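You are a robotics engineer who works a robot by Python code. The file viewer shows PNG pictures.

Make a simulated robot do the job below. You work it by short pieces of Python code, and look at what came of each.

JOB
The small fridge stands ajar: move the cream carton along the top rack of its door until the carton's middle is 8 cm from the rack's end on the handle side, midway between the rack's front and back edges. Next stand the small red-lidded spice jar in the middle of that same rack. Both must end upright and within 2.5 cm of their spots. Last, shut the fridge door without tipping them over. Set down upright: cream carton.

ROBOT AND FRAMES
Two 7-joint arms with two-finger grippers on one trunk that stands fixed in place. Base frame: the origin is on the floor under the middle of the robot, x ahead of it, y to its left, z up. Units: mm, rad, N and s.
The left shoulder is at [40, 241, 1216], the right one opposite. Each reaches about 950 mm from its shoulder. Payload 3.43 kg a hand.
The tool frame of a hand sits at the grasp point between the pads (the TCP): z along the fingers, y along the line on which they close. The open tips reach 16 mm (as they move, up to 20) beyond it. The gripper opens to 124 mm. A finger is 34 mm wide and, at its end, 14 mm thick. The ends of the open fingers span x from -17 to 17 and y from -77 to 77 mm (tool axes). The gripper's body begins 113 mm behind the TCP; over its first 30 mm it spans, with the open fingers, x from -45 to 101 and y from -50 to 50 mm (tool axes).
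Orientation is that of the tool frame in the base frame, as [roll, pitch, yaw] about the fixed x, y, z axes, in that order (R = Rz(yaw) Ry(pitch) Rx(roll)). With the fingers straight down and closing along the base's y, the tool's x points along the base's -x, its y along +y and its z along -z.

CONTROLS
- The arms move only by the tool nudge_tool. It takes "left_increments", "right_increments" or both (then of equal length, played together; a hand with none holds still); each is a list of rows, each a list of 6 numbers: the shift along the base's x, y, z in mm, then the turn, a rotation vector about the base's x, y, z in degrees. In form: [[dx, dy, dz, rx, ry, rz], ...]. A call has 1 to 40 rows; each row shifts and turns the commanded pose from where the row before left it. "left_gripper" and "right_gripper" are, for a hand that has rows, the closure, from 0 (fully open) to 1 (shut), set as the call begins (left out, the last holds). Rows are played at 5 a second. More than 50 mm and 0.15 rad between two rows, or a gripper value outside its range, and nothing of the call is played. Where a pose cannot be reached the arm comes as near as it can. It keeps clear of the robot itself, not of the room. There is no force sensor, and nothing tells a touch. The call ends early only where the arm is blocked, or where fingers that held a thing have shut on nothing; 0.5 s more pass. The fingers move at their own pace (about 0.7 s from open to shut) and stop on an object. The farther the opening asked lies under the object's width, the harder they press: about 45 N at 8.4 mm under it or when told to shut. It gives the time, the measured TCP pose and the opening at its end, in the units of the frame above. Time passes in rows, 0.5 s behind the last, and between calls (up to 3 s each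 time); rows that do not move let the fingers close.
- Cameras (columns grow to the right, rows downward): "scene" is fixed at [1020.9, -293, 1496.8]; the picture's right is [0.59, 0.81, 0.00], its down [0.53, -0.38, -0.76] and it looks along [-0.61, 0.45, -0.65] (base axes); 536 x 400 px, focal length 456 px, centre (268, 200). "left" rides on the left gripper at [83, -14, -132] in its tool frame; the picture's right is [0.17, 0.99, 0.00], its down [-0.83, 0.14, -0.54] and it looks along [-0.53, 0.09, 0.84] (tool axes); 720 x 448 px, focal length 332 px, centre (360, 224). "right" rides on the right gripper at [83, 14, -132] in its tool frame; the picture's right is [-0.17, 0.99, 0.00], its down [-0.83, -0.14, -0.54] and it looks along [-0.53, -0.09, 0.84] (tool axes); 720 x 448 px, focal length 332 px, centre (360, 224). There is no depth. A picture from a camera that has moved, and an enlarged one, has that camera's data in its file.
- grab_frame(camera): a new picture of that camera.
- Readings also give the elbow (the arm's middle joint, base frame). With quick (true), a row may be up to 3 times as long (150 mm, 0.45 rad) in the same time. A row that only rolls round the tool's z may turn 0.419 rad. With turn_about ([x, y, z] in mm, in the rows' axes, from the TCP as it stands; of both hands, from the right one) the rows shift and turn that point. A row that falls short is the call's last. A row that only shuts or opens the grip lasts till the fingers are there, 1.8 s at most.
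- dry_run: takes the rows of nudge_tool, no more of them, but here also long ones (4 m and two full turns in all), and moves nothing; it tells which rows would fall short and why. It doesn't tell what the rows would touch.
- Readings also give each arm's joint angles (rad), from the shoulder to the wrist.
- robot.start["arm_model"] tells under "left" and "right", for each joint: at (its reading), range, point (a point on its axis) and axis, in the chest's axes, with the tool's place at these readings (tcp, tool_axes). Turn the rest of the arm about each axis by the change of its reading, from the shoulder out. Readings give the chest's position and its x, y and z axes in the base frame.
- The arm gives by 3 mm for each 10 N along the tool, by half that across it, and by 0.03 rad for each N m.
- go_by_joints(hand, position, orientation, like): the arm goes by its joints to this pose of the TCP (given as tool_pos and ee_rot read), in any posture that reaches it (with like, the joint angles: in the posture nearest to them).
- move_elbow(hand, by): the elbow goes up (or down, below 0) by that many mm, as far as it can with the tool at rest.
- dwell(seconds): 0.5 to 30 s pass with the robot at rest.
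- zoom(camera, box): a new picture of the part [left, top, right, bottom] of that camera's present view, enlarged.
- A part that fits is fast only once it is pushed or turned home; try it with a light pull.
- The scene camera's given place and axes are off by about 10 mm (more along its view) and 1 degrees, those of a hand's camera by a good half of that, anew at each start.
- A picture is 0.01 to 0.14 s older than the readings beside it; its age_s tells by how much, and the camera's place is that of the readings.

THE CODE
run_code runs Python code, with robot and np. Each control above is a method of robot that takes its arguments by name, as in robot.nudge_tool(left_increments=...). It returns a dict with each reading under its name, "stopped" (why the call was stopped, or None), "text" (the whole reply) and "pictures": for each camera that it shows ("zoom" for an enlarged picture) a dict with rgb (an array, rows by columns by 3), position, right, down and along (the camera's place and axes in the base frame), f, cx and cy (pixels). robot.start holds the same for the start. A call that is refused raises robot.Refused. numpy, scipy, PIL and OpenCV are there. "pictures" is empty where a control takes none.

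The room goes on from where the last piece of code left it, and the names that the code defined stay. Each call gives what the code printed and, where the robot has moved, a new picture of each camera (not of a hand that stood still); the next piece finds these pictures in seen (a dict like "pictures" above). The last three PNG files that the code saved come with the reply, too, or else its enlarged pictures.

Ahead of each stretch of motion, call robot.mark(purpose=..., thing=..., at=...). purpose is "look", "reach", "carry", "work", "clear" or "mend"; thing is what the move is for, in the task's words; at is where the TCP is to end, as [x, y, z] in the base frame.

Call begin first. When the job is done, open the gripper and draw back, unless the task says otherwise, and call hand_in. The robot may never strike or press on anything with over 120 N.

Request:
begin()

```text
The code runs in /workdir/runs/start0.
t: 0.0
left_tool_pos: [356.2, 212.5, 1176.4]
left_ee_rot: [-3.14, -0.001, -3.041]
left_opening: 124.0
left_joint angles: [1.986, 0.93, -1.382, 2.182, -1.904, 2.32, -2.548]
left_elbow: [262.2, 515.0, 1318.6]
right_tool_pos: [327.4, -93.4, 1222.8]
right_ee_rot: [3.139, 0.0, -3.044]
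right_opening: 124.0
right_joint angles: [2.133, 0.588, -1.389, 2.077, -1.67, 2.168, -2.403]
right_elbow: [308.6, -421.0, 1392.6]
chest position: [0.9, 0.5, 1215.5]
chest axes: [[1.0, 0.0, 0.0], [0.0, 1.0, 0.0], [0.0, 0.0, 1.0]]
at 0 s; pictures: scene, right, left
```

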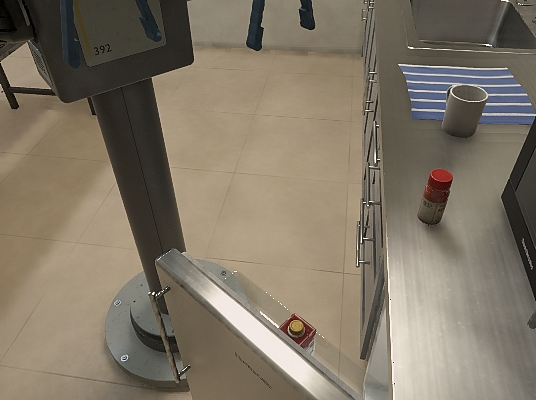

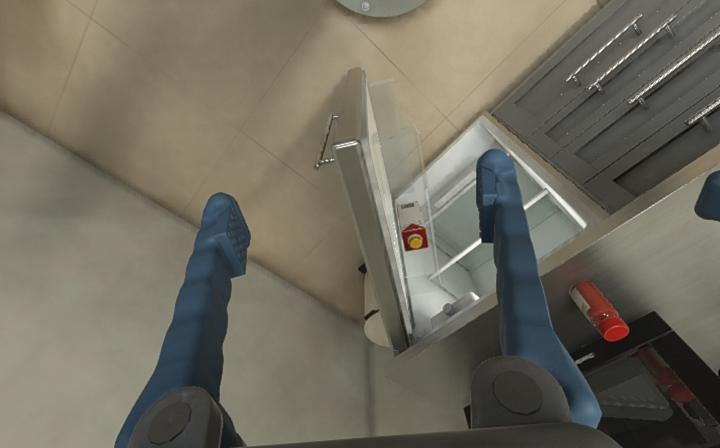

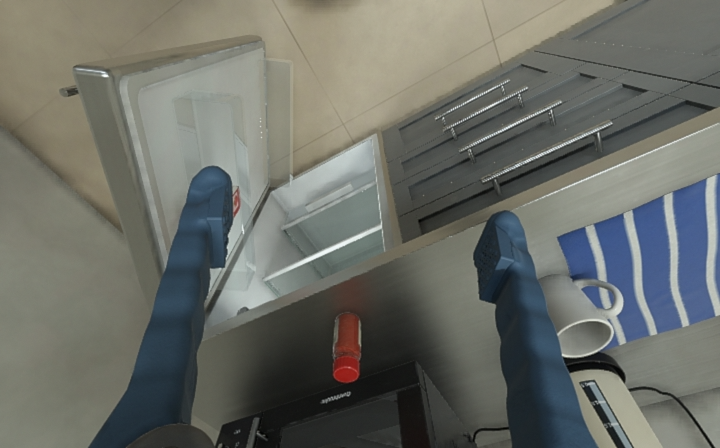

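```python
import numpy as np, json
from PIL import Image
s=robot.start
print(s.keys())
for k,v in s['pictures'].items():
    print(k,{a:(np.round(b,4).tolist() if a!='rgb' else b.shape) for a,b in v.items()})
print(json.dumps(s['arm_model'],default=lambda x:np.round(x,3).tolist()))
P0=s['pictures']
z=robot.zoom(camera='scene',box=[140,230,400,400])
print(z['text'])
Image.fromarray(z['pictures']['zoom']['rgb']).save('a.png')
z2=robot.zoom(camera='right',box=[290,50,530,370])
Image.fromarray(z2['pictures']['zoom']['rgb']).save('b.png')
z3=robot.zoom(camera='left',box=[50,20,410,350])
Image.fromarray(z3['pictures']['zoom']['rgb']).save('c.png')
for q in (z,z2,z3):
    print({a:(np.round(b,4).tolist() if a!='rgb' else b.shape) for a,b in q['pictures']['zoom'].items()})
```

```text
dict_keys(['stopped', 'text', 't', 'left_tool_pos', 'left_ee_rot', 'left_opening', 'left_joint angles', 'left_elbow', 'right_tool_pos', 'right_ee_rot', 'right_opening', 'right_joint angles', 'right_elbow', 'chest position', 'chest axes', 'pictures', 'arm_model'])
scene {'position': [1020.9, -293.0, 1496.8], 'right': [0.587, 0.8096, 0.0], 'down': [0.5274, -0.3825, -0.7586], 'along': [-0.6142, 0.4453, -0.6515], 'f': 455.9, 'cx': 268.0, 'cy': 200.0, 'age_s': 0.041, 'rgb': (400, 536, 3)}
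right {'position': [243.1, -88.6, 1355.0], 'right': [0.0689, 0.9976, 0.0019], 'down': [0.841, -0.0591, 0.5378], 'along': [0.5367, -0.0355, -0.843], 'f': 332.2, 'cx': 360.0, 'cy': 224.0, 'age_s': 0.037, 'rgb': (448, 720, 3)}
left {'position': [276.3, 191.0, 1309.1], 'right': [-0.2631, 0.9647, -0.0014], 'down': [0.8125, 0.2224, 0.5388], 'along': [0.5202, 0.1406, -0.8424], 'f': 332.2, 'cx': 360.0, 'cy': 224.0, 'age_s': 0.039, 'rgb': (448, 720, 3)}
{"left": {"at": [1.98671, 0.93026, -1.38248, 2.18236, -1.90503, 2.31989, -2.54818], "range": [[-1.15192, 2.96706], [-0.40143, 2.56563], [-2.56563, 2.56563], [0.03491, 2.51327], [-2.86234, 2.86234], [-2.86234, 2.86234], [-3.00197, 3.00197]], "point": [[40.0, 168.3, 0.0], [40.0, 241.2, 0.0], [100.1, 329.3, 26.5], [260.4, 516.6, 103.7], [308.7, 426.3, 146.6], [357.1, 213.4, 205.9], [357.1, 213.3, 150.9]], "axis": [[0.0, -1.0, 0.0], [-0.4041, 0.0, 0.9147], [-0.5467, -0.8017, -0.2415], [0.5342, -0.1119, -0.8379], [-0.214, 0.941, -0.2621], [0.4102, 0.7637, 0.4986], [0.0005, 0.0019, 1.0]], "slides": [false, false, false, false, false, false, false], "tcp": [357.0, 213.0, -39.1], "tool_axes": [[-0.995, -0.1001, 0.0007], [-0.1001, 0.995, -0.0018], [-0.0005, -0.0019, -1.0]]}, "right": {"at": [2.13209, 0.58887, -1.38928, 2.07694, -1.66993, 2.1684, -2.40384], "range": [[-1.15192, 2.96706], [-0.40143, 2.56563], [-2.56563, 2.56563], [0.03491, 2.51327], [-2.86234, 2.86234], [-2.86234, 2.86234], [-3.00197, 3.00197]], "point": [[40.0, -168.4, 0.0], [40.0, -241.3, 0.0], [117.4, -302.3, 48.6], [309.3, -419.1, 176.0], [331.9, -317.1, 213.2], [327.1, -94.3, 252.5], [327.1, -94.2, 197.5]], "axis": [[0.0, -1.0, 0.0], [0.5322, 0.0, -0.8466], [0.704, -0.5554, 0.4426], [-0.6084, -0.1501, 0.7793], [-0.0209, 0.9846, 0.1734], [-0.6419, 0.5822, -0.4989], [-0.0004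, 0.0017, -1.0]], "slides": [false, false, false, false, false, false, false], "tcp": [327.0, -93.9, 7.5], "tool_axes": [[-0.9953, -0.0968, 0.0003], [-0.0968, 0.9953, 0.0017], [-0.0004, 0.0017, -1.0]]}}
2.06 times; it has an f, cx and cy of its own
{'position': [1020.9, -293.0, 1496.8], 'right': [0.587, 0.8096, 0.0], 'down': [0.5274, -0.3825, -0.7586], 'along': [-0.6142, 0.4453, -0.6515], 'f': 939.9, 'cx': 263.9, 'cy': -12.3, 'age_s': 0.041, 'rgb': (400, 536, 3)}
{'position': [243.1, -88.6, 1355.0], 'right': [0.0689, 0.9976, 0.0019], 'down': [0.841, -0.0591, 0.5378], 'along': [0.5367, -0.0355, -0.843], 'f': 465.1, 'cx': 290.0, 'cy': 243.6, 'age_s': 0.037, 'rgb': (448, 720, 3)}
{'position': [276.3, 191.0, 1309.1], 'right': [-0.2631, 0.9647, -0.0014], 'down': [0.8125, 0.2224, 0.5388], 'along': [0.5202, 0.1406, -0.8424], 'f': 451.0, 'cx': 488.7, 'cy': 276.9, 'age_s': 0.039, 'rgb': (448, 720, 3)}
at 0 s; pictures: a.png, b.png, c.png
```

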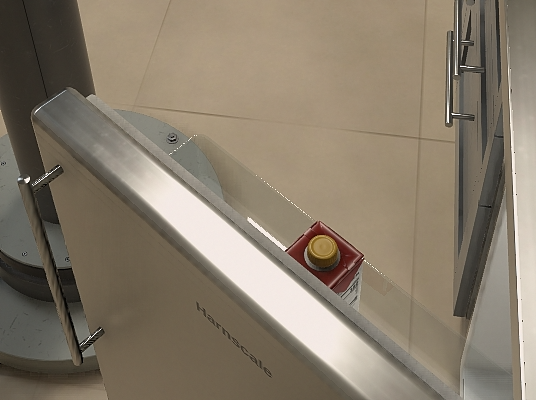

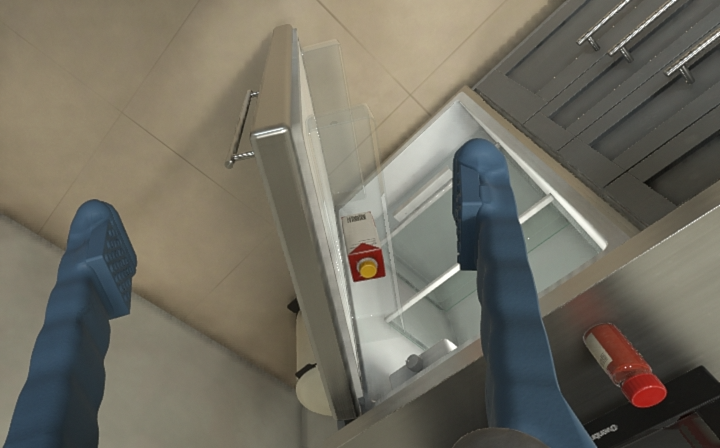

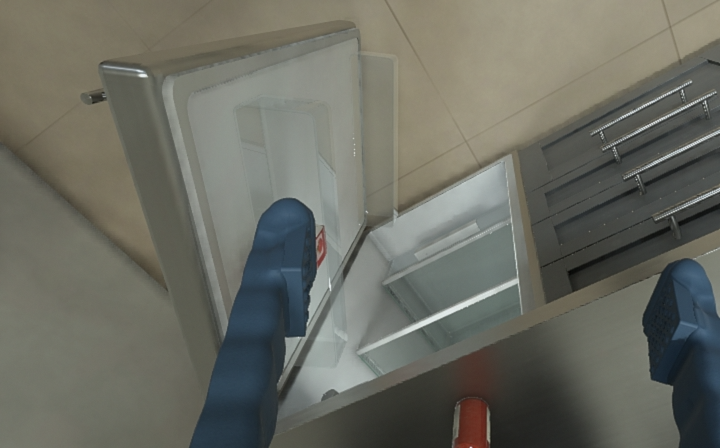

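```python
def zm(cam,box,name,scale=2,gain=None):
    q=robot.zoom(camera=cam,box=box)['pictures']['zoom']
    im=q['rgb']
    if gain:
        a=im.astype(float); lo,hi=np.percentile(a,gain); im=np.clip((a-lo)/(hi-lo)*255,0,255).astype(np.uint8)
    I=Image.fromarray(im); I=I.resize((int(I.width*scale),int(I.height*scale)),Image.LANCZOS); I.save(name)
    q=dict(q); q['rgb']=np.array(I); q['f']*=scale; q['cx']*=scale; q['cy']*=scale
    return q
def ray(p,u,v):
    d=np.array(p['along'])+np.array(p['right'])*(u-p['cx'])/p['f']+np.array(p['down'])*(v-p['cy'])/p['f']
    return np.array(p['position'],float),d/np.linalg.norm(d)
def tri(*obs):
    A=np.zeros((3,3));b=np.zeros(3);R=[]
    for p,u,v in obs:
        o,d=ray(p,u,v);M=np.eye(3)-np.outer(d,d);A+=M;b+=M@o;R.append((o,M))
    x=np.linalg.solve(A,b)
    return np.round(x,1),[round(float(np.linalg.norm(M@(x-o))),1) for o,M in R]
def onz(p,u,v,z):
    o,d=ray(p,u,v);return np.round(o+d*(z-o[2])/d[2],1)
def proj(p,X):
    r=np.array(X,float)-np.array(p['position']);w=r@np.array(p['along'])
    return np.array([p['cx']+p['f']*(r@np.array(p['right']))/w,p['cy']+p['f']*(r@np.array(p['down']))/w])
Sa=zm('scene',[150,240,364,400],'a.png')
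Ra=zm('right',[300,110,540,260],'b.png',2)
La=zm('left',[100,60,340,210],'c.png',2,gain=(1,99))
```

```text
at 0 s; pictures: a.png, b.png, c.png
```

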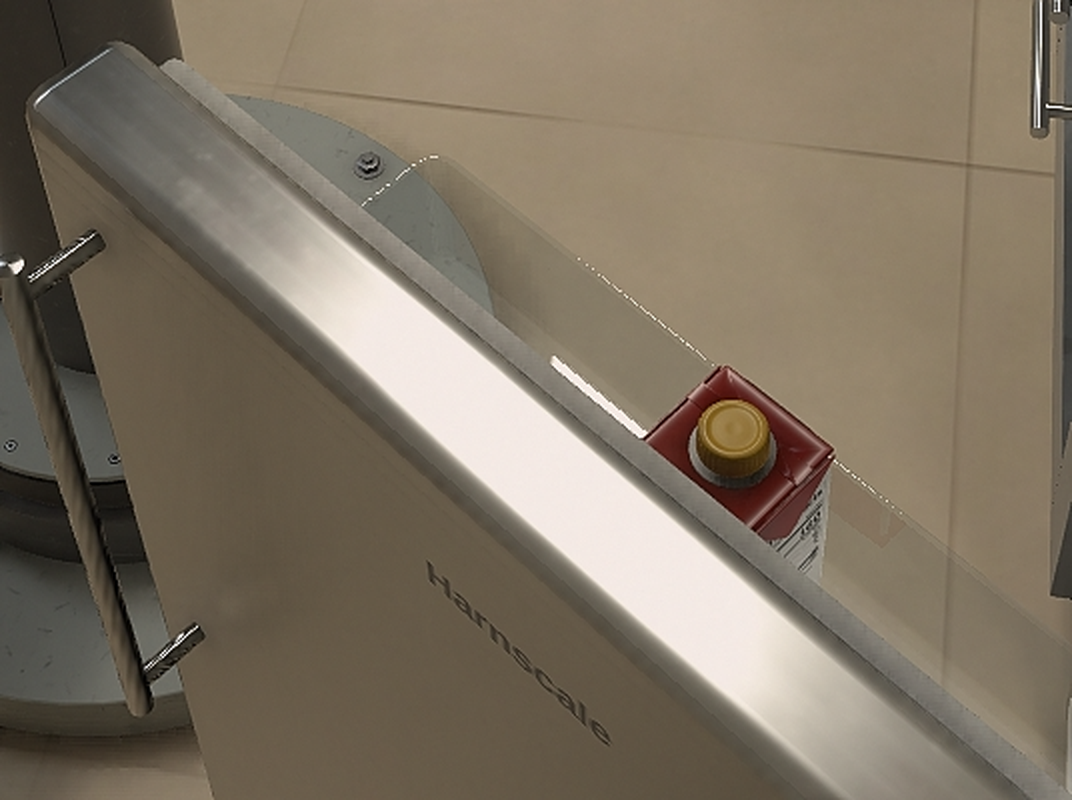

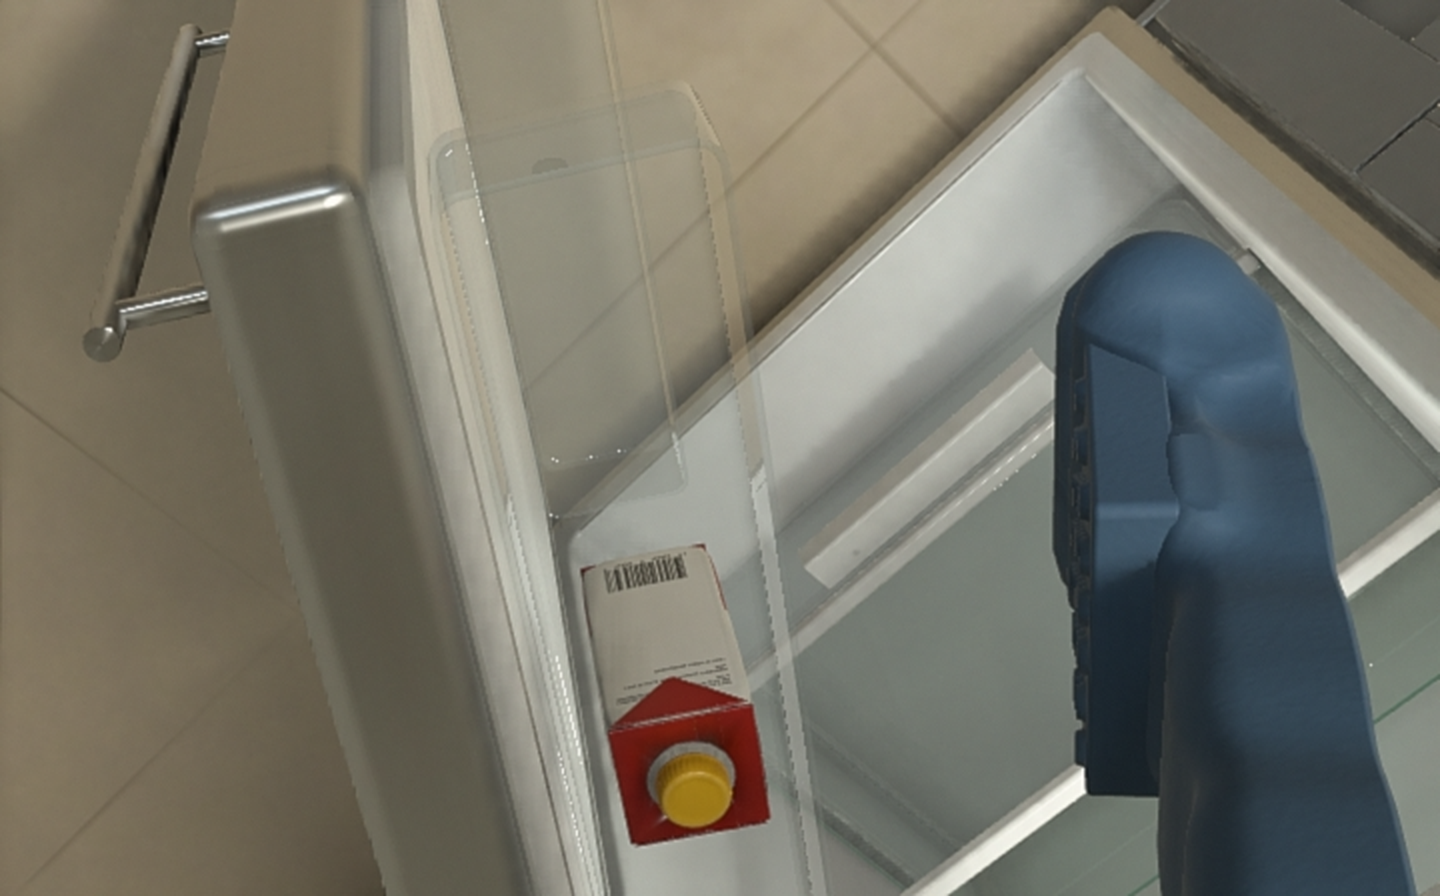

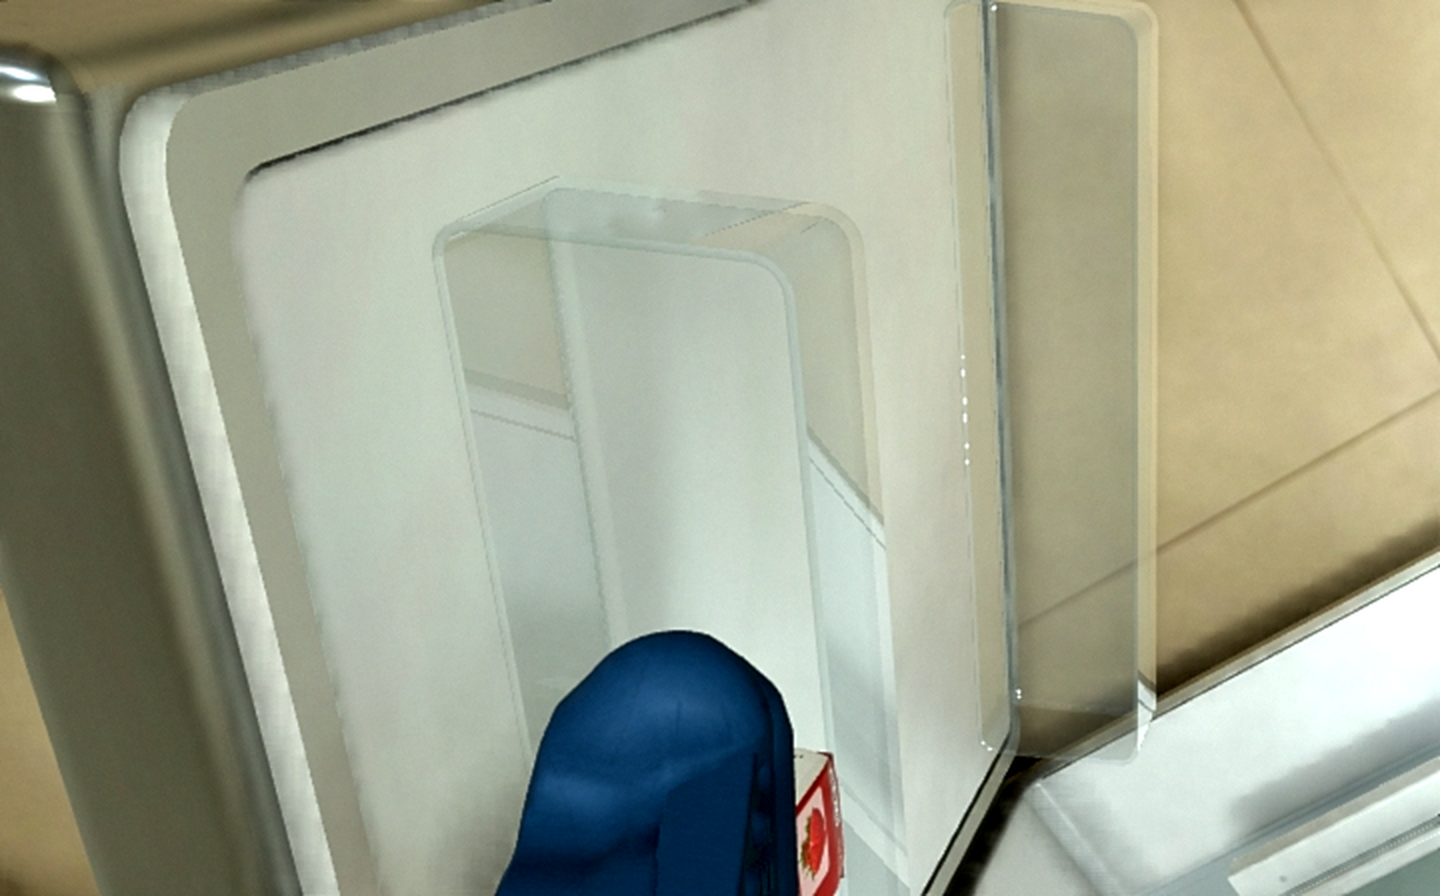

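```python
print('cap',tri((Sa,733,428),(Ra,697,795)))
print('c1',tri((Sa,723,366),(Ra,750,703)))
print('c2',tri((Sa,833,453),(Ra,769,820)))
print('handle top',tri((Sa,10,265),(Ra,100,343)))
print('rack rim corner', tri((Sa,437,156),(Ra,716,148),(La,780,263)),tri((Ra,716,148),(La,780,263)))
print('rack rim back corner', tri((Ra,440,203),(La,440,232)))
print('rack floor back corner', tri((Ra,437,140),(La,553,183)))
print('rack floor front corner', tri((Ra,688,86),(La,848,213)))
print('door top inner corner',tri((Sa,118,45),(Ra,345,195),(La,50,75)))
Sb=zm('scene',[380,150,487,230],'a.png')
Rb=zm('right',[360,220,648,400],'b.png',2)
Lb=zm('left',[160,220,416,380],'c.png',2)
```

```text
cap (array([664.6,  14.3, 789.3]), [12.8, 12.8])
c1 (array([635.2,  33.8, 776.9]), [12.7, 12.7])
c2 (array([687.7,  42.9, 776.1]), [12.9, 12.9])
handle top (array([ 466.2, -168.1,  819.5]), [10.8, 10.8])
rack rim corner (array([454.3,  20.1, 737.6]), [13.2, 12.5, 5.1]) (array([455.9,  12.9, 724.5]), [6.1, 6.1])
rack rim back corner (array([468.2, -76.9, 730.4]), [8.2, 8.2])
rack floor back corner (array([468.8, -75.6, 660.2]), [7.7, 7.7])
rack floor front corner (array([454.8,  12.8, 660.5]), [6.7, 6.7])
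door top inner corner (array([420. , -95.8, 853.1]), [11.1, 10.3, 4.0])
at 0 s; pictures: a.png, b.png, c.png
```

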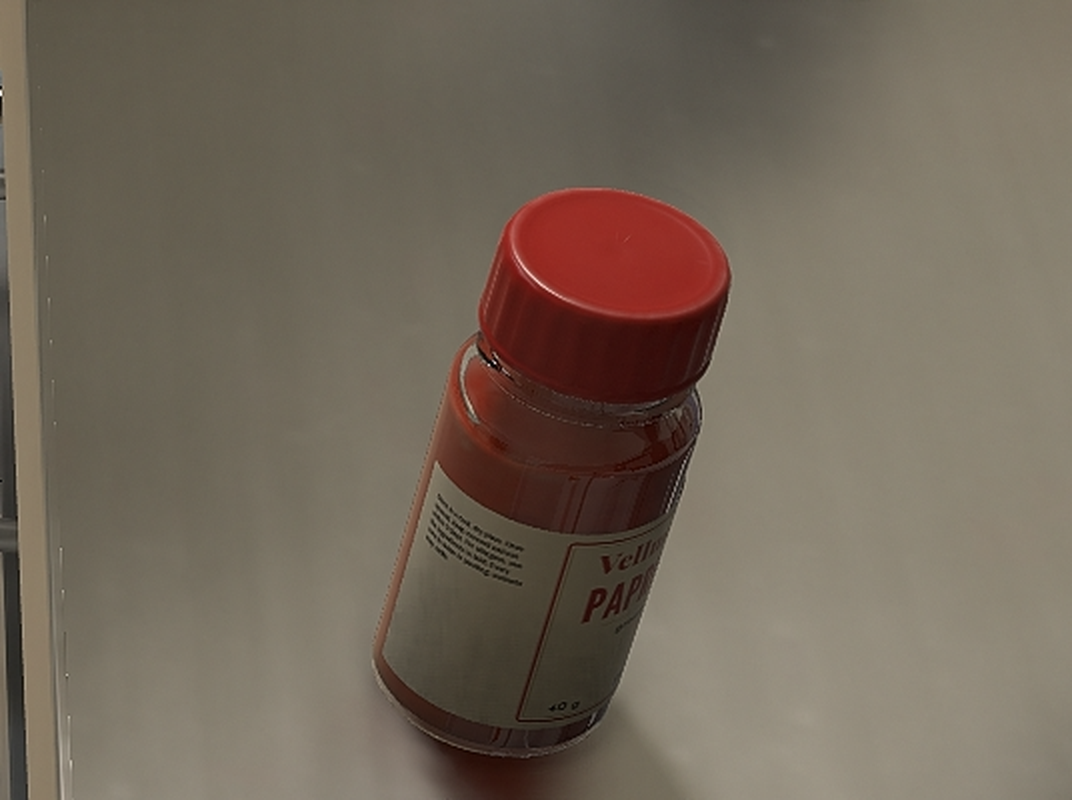

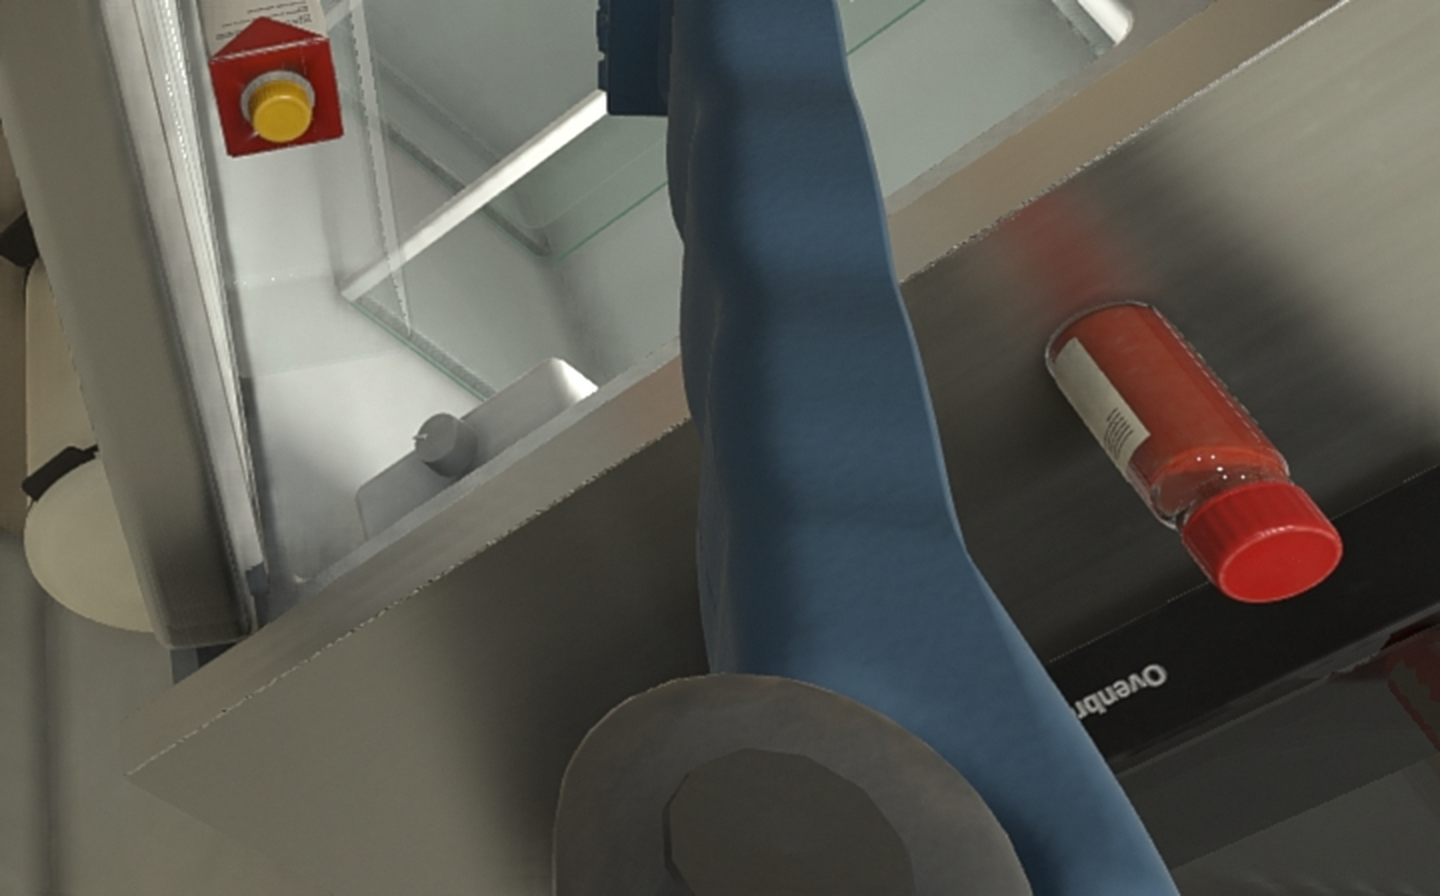

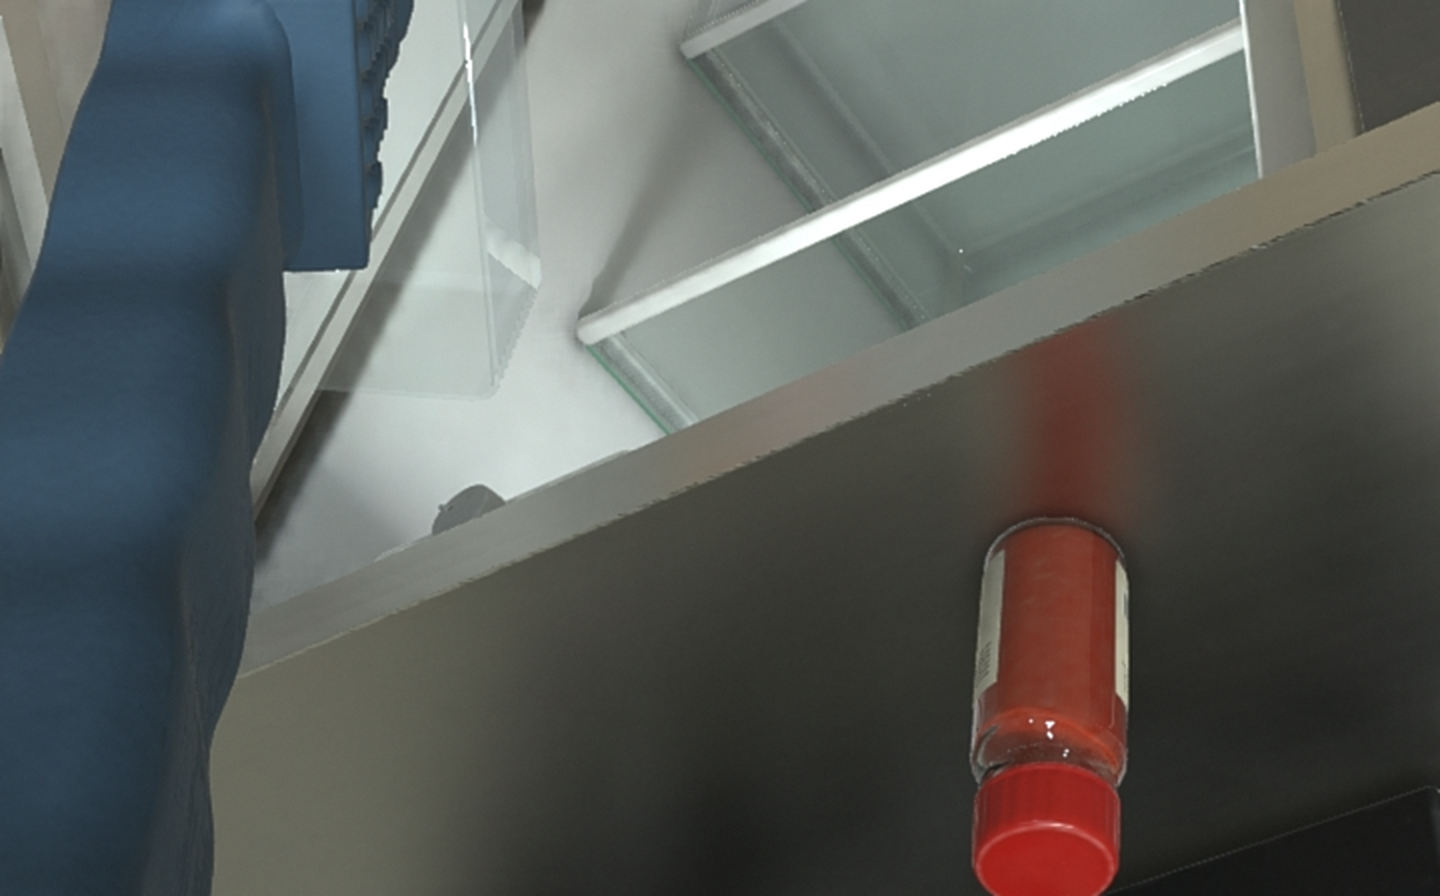

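```python
Sc=zm('scene',[40,0,340,224],'a.png',2.5)
Sd=zm('scene',[300,60,536,236],'b.png',2.5)
Se=zm('scene',[100,190,382,400],'c.png',2.5)
```

```text
at 0 s; pictures: a.png, b.png, c.png
```

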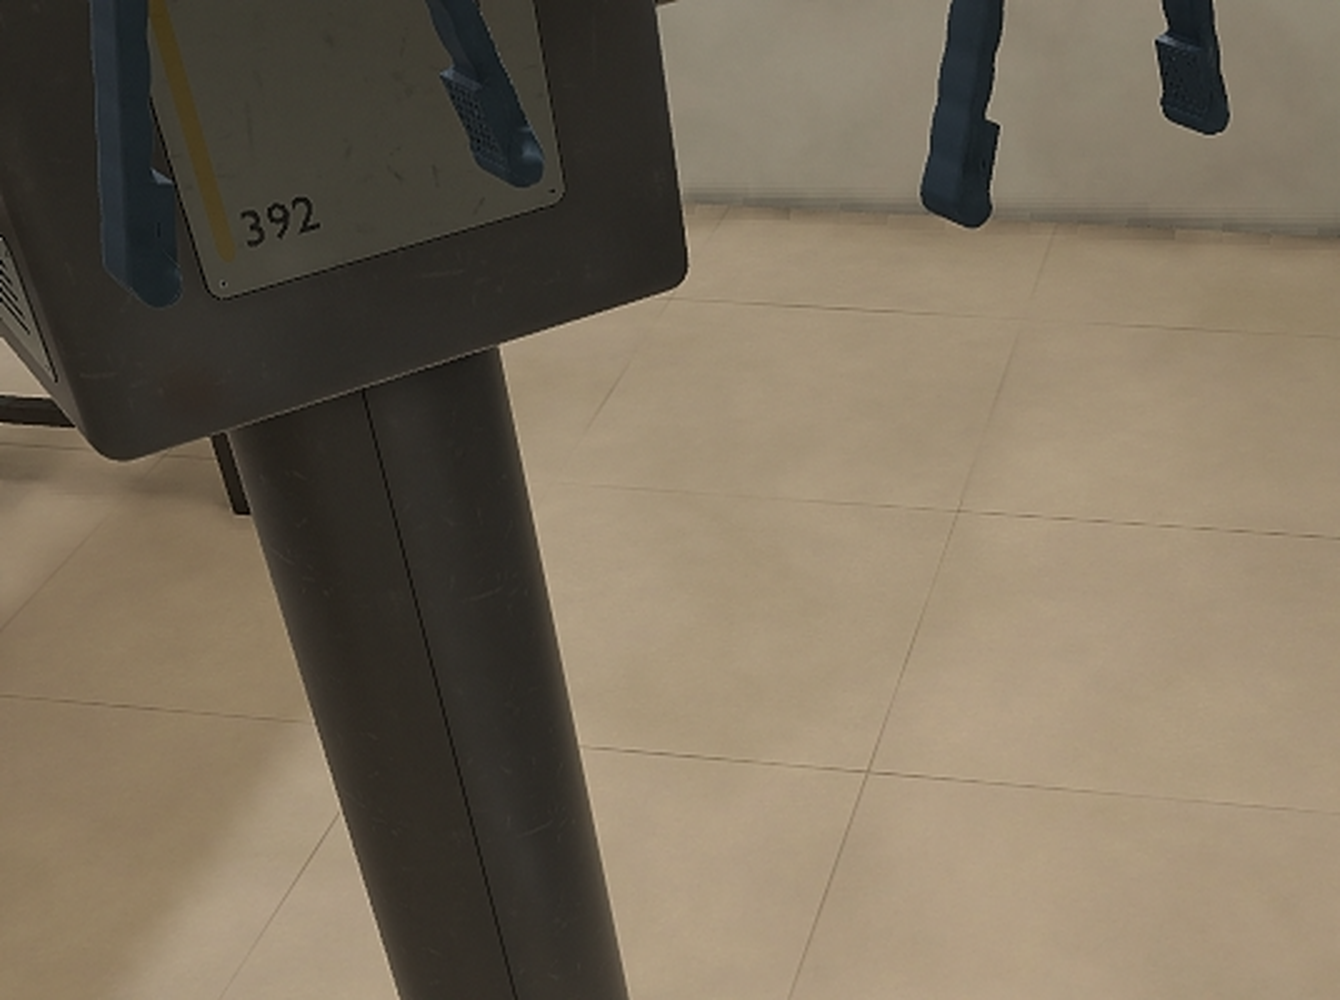

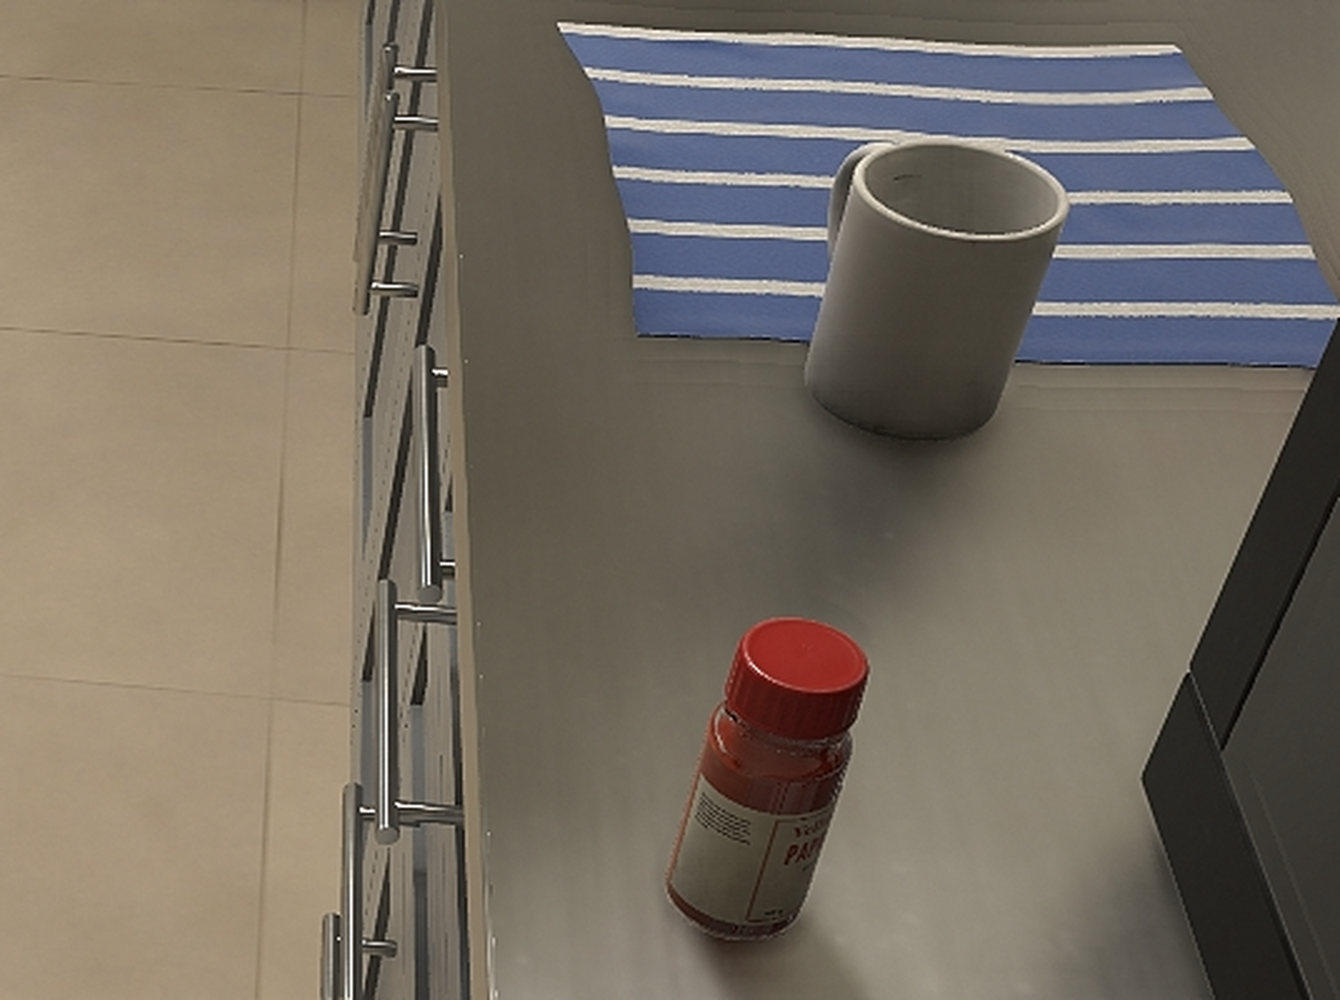

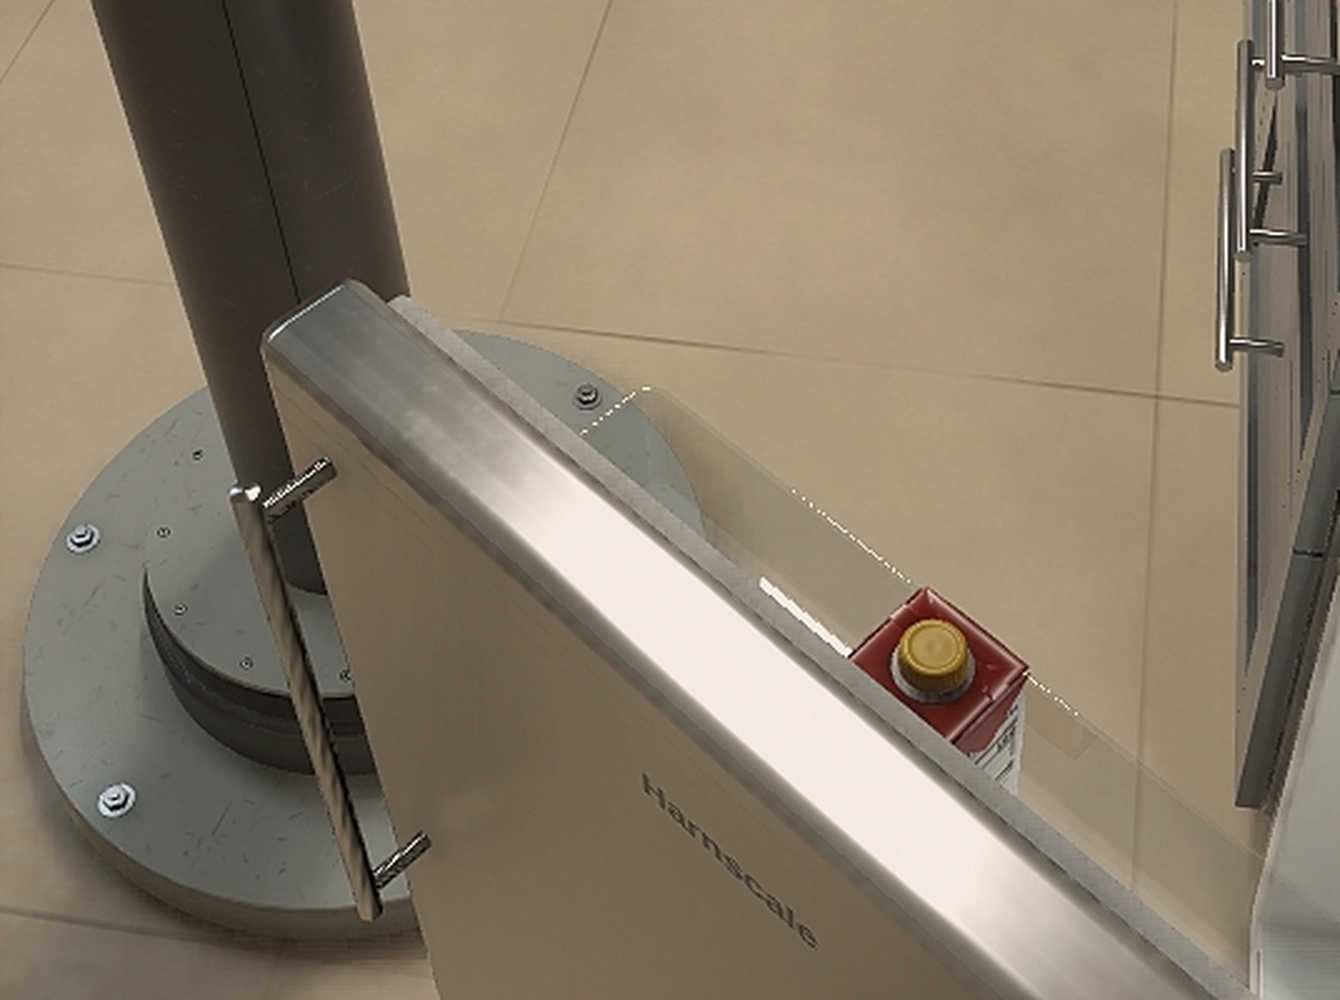

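```python
Rc=zm('right',[170,0,490,199],'a.png',2)
Rd=zm('right',[420,0,720,187],'b.png',2)
Lc=zm('left',[320,20,700,256],'c.png',2)
```

```text
at 0 s; pictures: a.png, b.png, c.png
```

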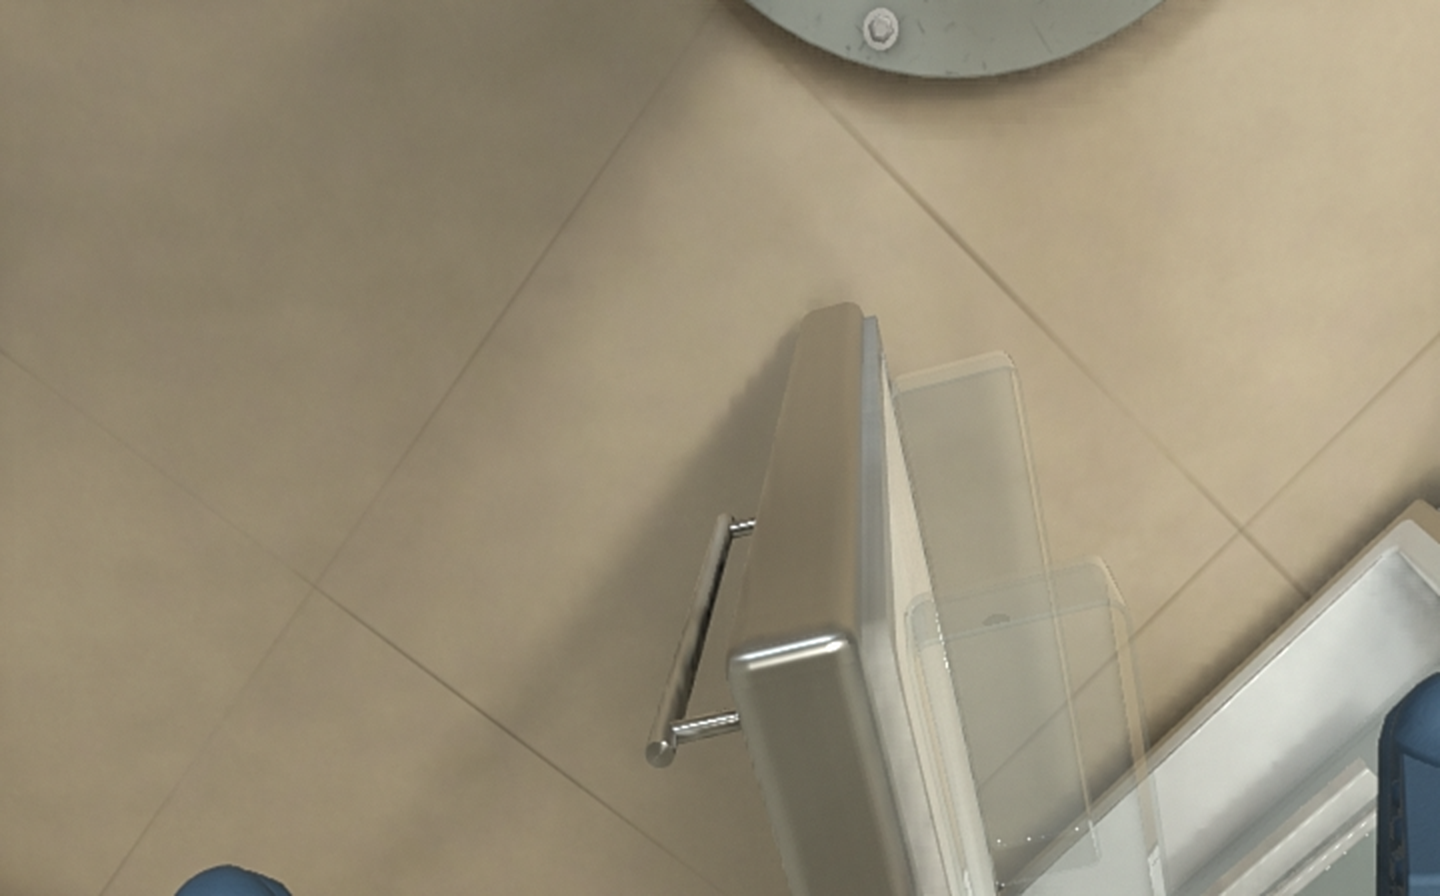

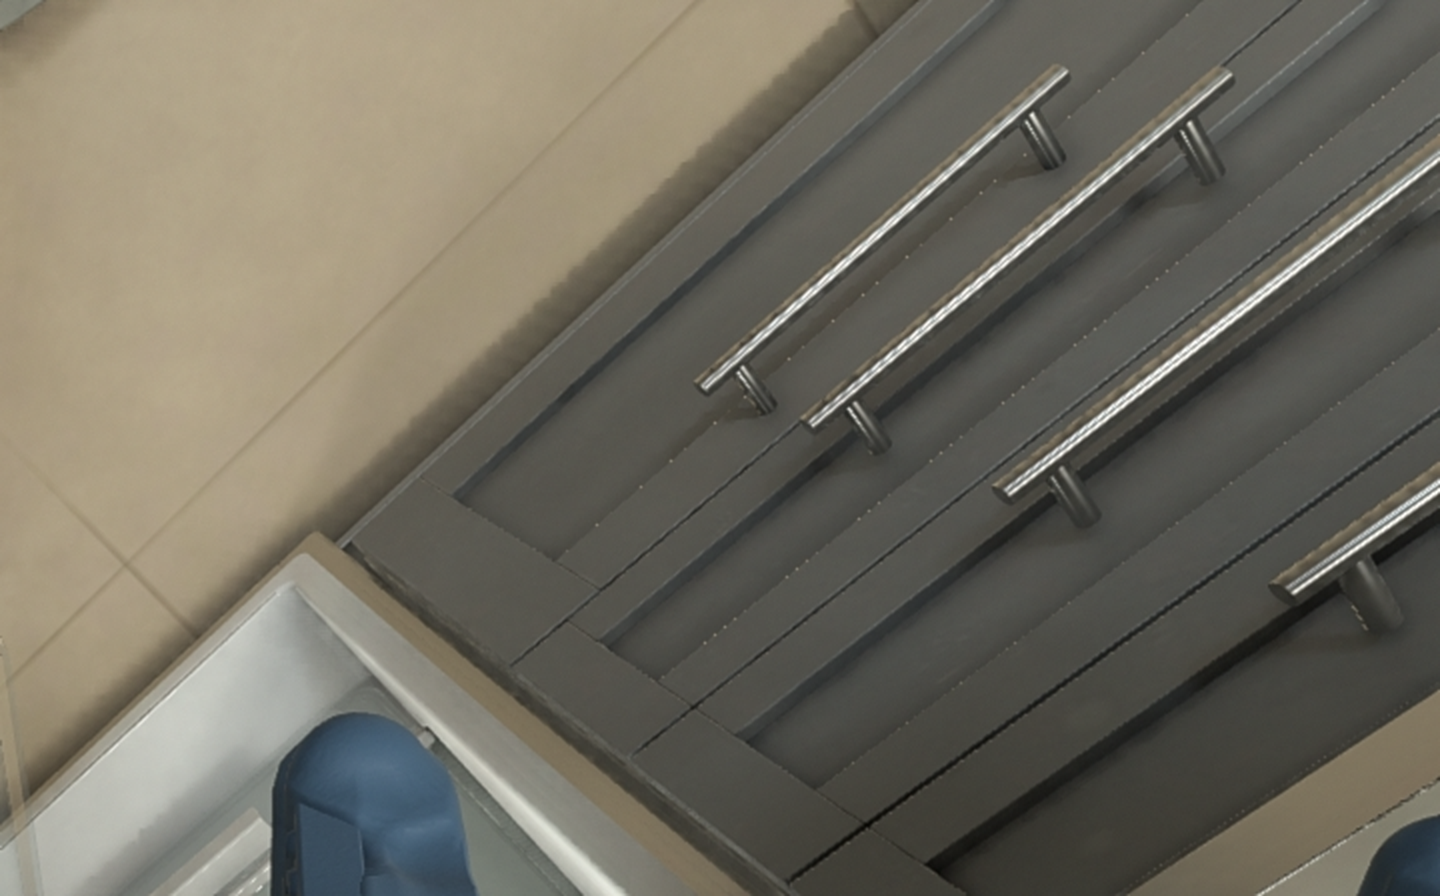

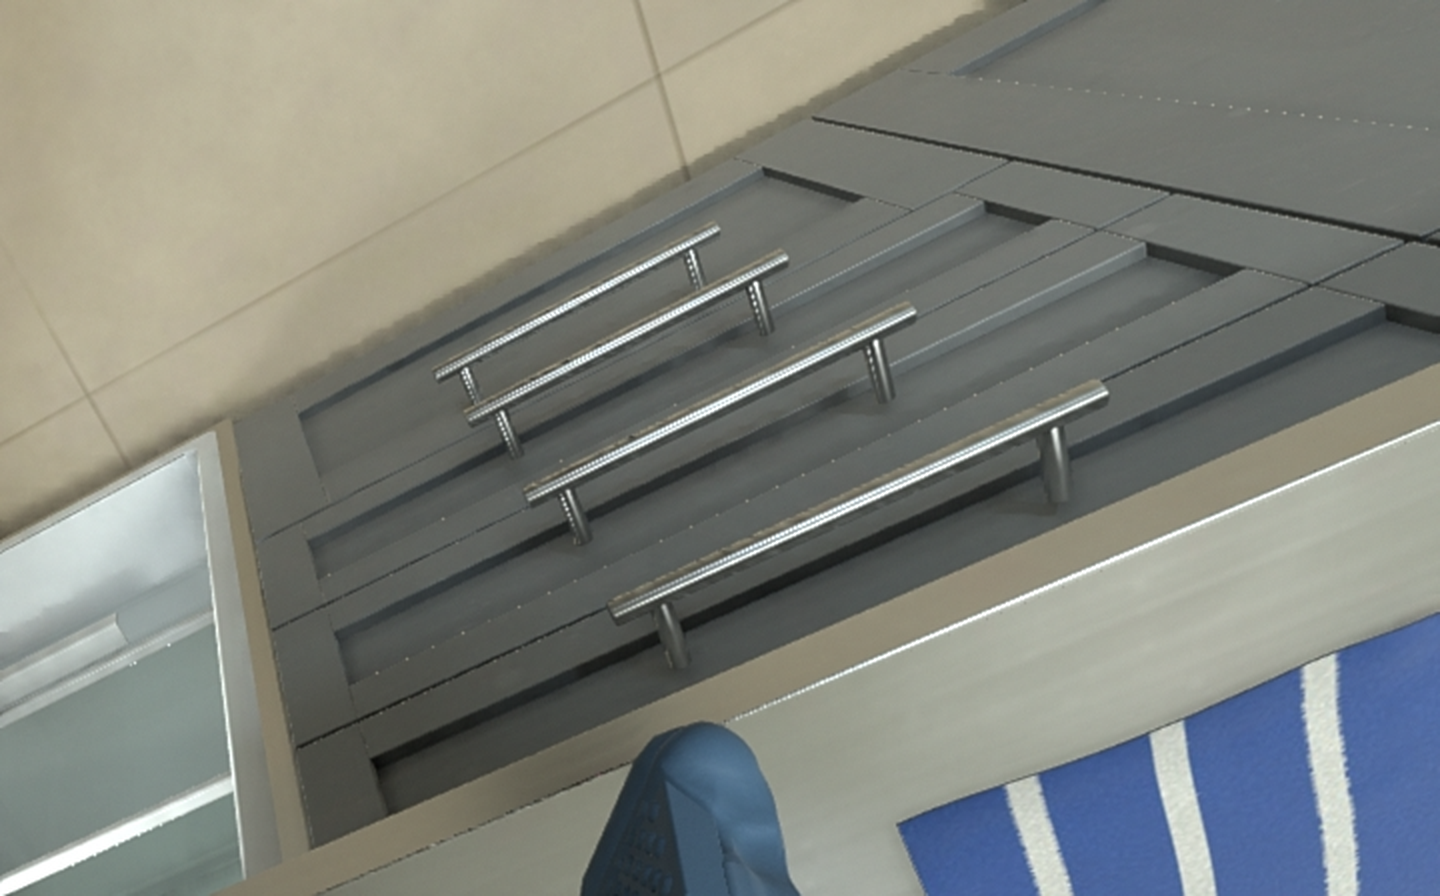

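```python
from scipy.spatial.transform import Rotation as Rot
from scipy.optimize import least_squares
for q in (Sa,Sb,Sc,Sd,Se,P0['scene']): q['cam']='scene'
for q in (Ra,Rb,Rc,Rd,P0['right']): q['cam']='right'
for q in (La,Lb,Lc,P0['left']): q['cam']='left'
print(onz(Lc,88,393,0),onz(Rc,1243,530,0),onz(Lc,658,75,0),onz(Se,1158,397,0),onz(Rc,316,587,0),onz(Se,500,322,0),onz(Sc,868,772,0),onz(Sc,959,511,0),onz(Sd,272,700,0),onz(Sd,288,349,0))
def RT(rpy): return Rot.from_euler('xyz',rpy).as_matrix()
OBS={
'cap':[(Sa,733,428),(Ra,697,795)],'c1':[(Sa,723,366),(Ra,750,703)],'c2':[(Sa,833,453),(Ra,769,820)],
'htop':[(Sa,10,265),(Ra,100,343)],
'h1n':[(Rd,701,388),(Lc,437,376),(Se,1224,366)],'h1f':[(Rd,1063,72),(Lc,717,228),(Se,1227,152)],
'h2n':[(Rd,806,425),(Lc,468,416),(Se,1243,254)],'h2f':[(Rd,1228,74),(Lc,786,256),(Sd,352,789)],
'h3n':[(Rd,1000,493),(Lc,528,496),(Sd,387,836)],'h3f':[(Lc,913,310),(Sd,387,585)],
'h4n':[(Rd,1281,594),(Lc,612,611),(Sd,431,592)],'h4f':[(Lc,1104,391),(Sd,422,352)],
'towel':[(Lc,897,824),(Sd,637,336)],'tA':[(Lc,88,393),(Rd,128,564)],'tB':[(Lc,658,75),(Se,1158,397)],
'lid':[(Sb,620,251),(Rb,1279,562),(Lb,1046,862)],
}
ZC={'tA':0,'tB':0}
KN=[]
for hand,pts in (('right',[(-70,(140,290)),(70,(510,175))]),('left',[(-70,(955,217)),(70,(1197,125))])):
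    for y,uv in pts:
        X=np.array(s[hand+'_tool_pos'])+RT(s[hand+'_ee_rot'])@np.array([0,y,14]); KN.append((X,Sc,*uv,3.0)); print(proj(Sc,X),uv)
CI={'scene':0,'left':1,'right':2}
CAL=np.zeros((3,6))
def cor(p,cal=None):
    c=(CAL if cal is None else cal)[CI[p['cam']]]
    M=np.array([p['right'],p['down'],p['along']],float).T
    M2=M@Rot.from_rotvec(c[3:]).as_matrix()
    q=dict(p);q['position']=np.array(p['position'])+M@c[:3];q['right'],q['down'],q['along']=M2.T
    return q
def BA(extra=None):
    global CAL,PT
    names=list(OBS)
    x0=np.concatenate([CAL.ravel()]+[tri(*[(cor(p),u,v) for p,u,v in OBS[n]])[0] for n in names])
    def res(x):
        cal=x[:18].reshape(3,6);X=dict(zip(names,x[18:].reshape(-1,3)));r=[]
        r+=list(cal[0,:3]/[7,7,12])+list(cal[0,3:]/0.012)
        for i in (1,2): r+=list(cal[i,:3]/4)+list(cal[i,3:]/0.007)
        for n in names:
            for p,u,v in OBS[n]:
                r+=list((proj(cor(p,cal),X[n])-[u,v])/p['f']/p.get('sig',0.0012))
            if n in ZC: r.append((X[n][2]-ZC[n])/2)
        for Xk,p,u,v,sg in KN:
            d=np.linalg.norm(Xk-p['position']); r+=list((proj(cor(p,cal),Xk)-[u,v])/p['f']*d/sg)
        for k in '1234': r.append((X['h%sn'%k][2]-X['h%sf'%k][2])/1)
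        for e in 'nf':
            for k in '234': r+=list((X['h%s%s'%(k,e)][:2]-X['h1'+e][:2])/1)
        if extra: r+=extra(cal,X)
        return np.array(r)
    o=least_squares(res,x0,x_scale='jac')
    CAL=o.x[:18].reshape(3,6);PT=dict(zip(names,o.x[18:].reshape(-1,3)))
    print('cost',o.cost,len(o.fun)-len(o.x),np.abs(o.fun).max());print(np.round(CAL[:,:3],1),np.round(np.degrees(CAL[:,3:]),2))
    for n in names: print(n,np.round(PT[n],1),tri(*[(cor(p),u,v) for p,u,v in OBS[n]])[1])
BA()
def T(*obs): return tri(*[(cor(p),u,v) for p,u,v in obs])
print('rack rim corner', T((Sa,437,156),(Ra,716,148),(La,780,263)),T((Ra,716,148),(La,780,263)))
print('rack rim back corner', T((Ra,440,203),(La,440,232)))
print('rack floor back corner', T((Ra,437,140),(La,553,183)))
print('rack floor front corner', T((Ra,688,86),(La,848,213)))
print('door top inner corner',T((Sa,118,45),(Ra,345,195),(La,50,75)))
print('rim hinge front',T((Rb,408,338),(Lb,494,397)))
```

```text
[651. 223.   0.] [624.7 235.    0. ] [234.3 655.5   0. ] [184.1 710.7   0. ] [ 617.6 -604.     0. ] [-239.2  279.8    0. ] [-679.1  714.5    0. ] [-1125.5  1157.6     0. ] [-253.  1150.2    0. ] [-699.7 1598.8    0. ]
[109.90229558 303.40141764] (140, 290)
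[485.51530135 191.81010201] (510, 175)
[935.39666291 244.17594205] (955, 217)
[1181.93619388  157.0362839 ] (1197, 125)
cost 17.780946204462225 56 2.025059626608591
[[ -7.6   0.5 -10.9]
 [ -1.3  -5.    1.6]
 [  4.2   3.2  -8.1]] [[-0.97 -0.24  0.96]
 [ 0.5   0.73 -0.33]
 [-0.33 -0.26 -0.12]]
cap [672.1   5.1 783.9] [0.1, 0.1]
c1 [642.4  25.1 770.6] [0.3, 0.3]
c2 [695.6  34.  770.2] [0.5, 0.5]
htop [ 471.1 -179.5  814.5] [0.5, 0.5]
h1n [440.  448.9 411.2] [0.3, 1.0, 0.9]
h1f [300.3 591.5 411. ] [0.5, 0.2, 0.5]
h2n [439.5 448.6 514.6] [0.6, 0.3, 0.7]
h2f [300.  591.7 514.9] [0.9, 0.1, 0.7]
h3n [439.8 448.9 658.4] [0.5, 0.2, 0.3]
h3f [300.3 591.8 658.7] [0.4, 0.4]
h4n [440.2 448.3 804.4] [0.4, 0.7, 1.0]
h4f [300.2 591.6 804.8] [0.3, 0.3]
towel [455.4 538.5 910.6] [0.5, 0.5]
tA [6.322e+02 2.326e+02 4.000e-01] [0.6, 0.6]
tB [2.122e+02 6.590e+02 1.000e-01] [0.3, 0.3]
lid [ 702.8  292.5 1011.5] [0.4, 0.3, 0.2]
rack rim corner (array([455.4,  15.5, 719.7]), [0.3, 0.8, 0.7]) (array([455.4,  15.6, 719.8]), [0.8, 0.8])
rack rim back corner (array([470.1, -75.9, 720.4]), [1.7, 1.7])
rack floor back corner (array([470.8, -74.9, 648.3]), [0.7, 0.7])
rack floor front corner (array([454.5,  15.3, 653.7]), [0.4, 0.4])
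door top inner corner (array([ 421.1, -102.7,  840.2]), [0.7, 1.0, 1.1])
rim hinge front (array([880.6,  86.8, 713.5]), [2.7, 2.7])
at 0 s; pictures: none, as the robot has not moved
```

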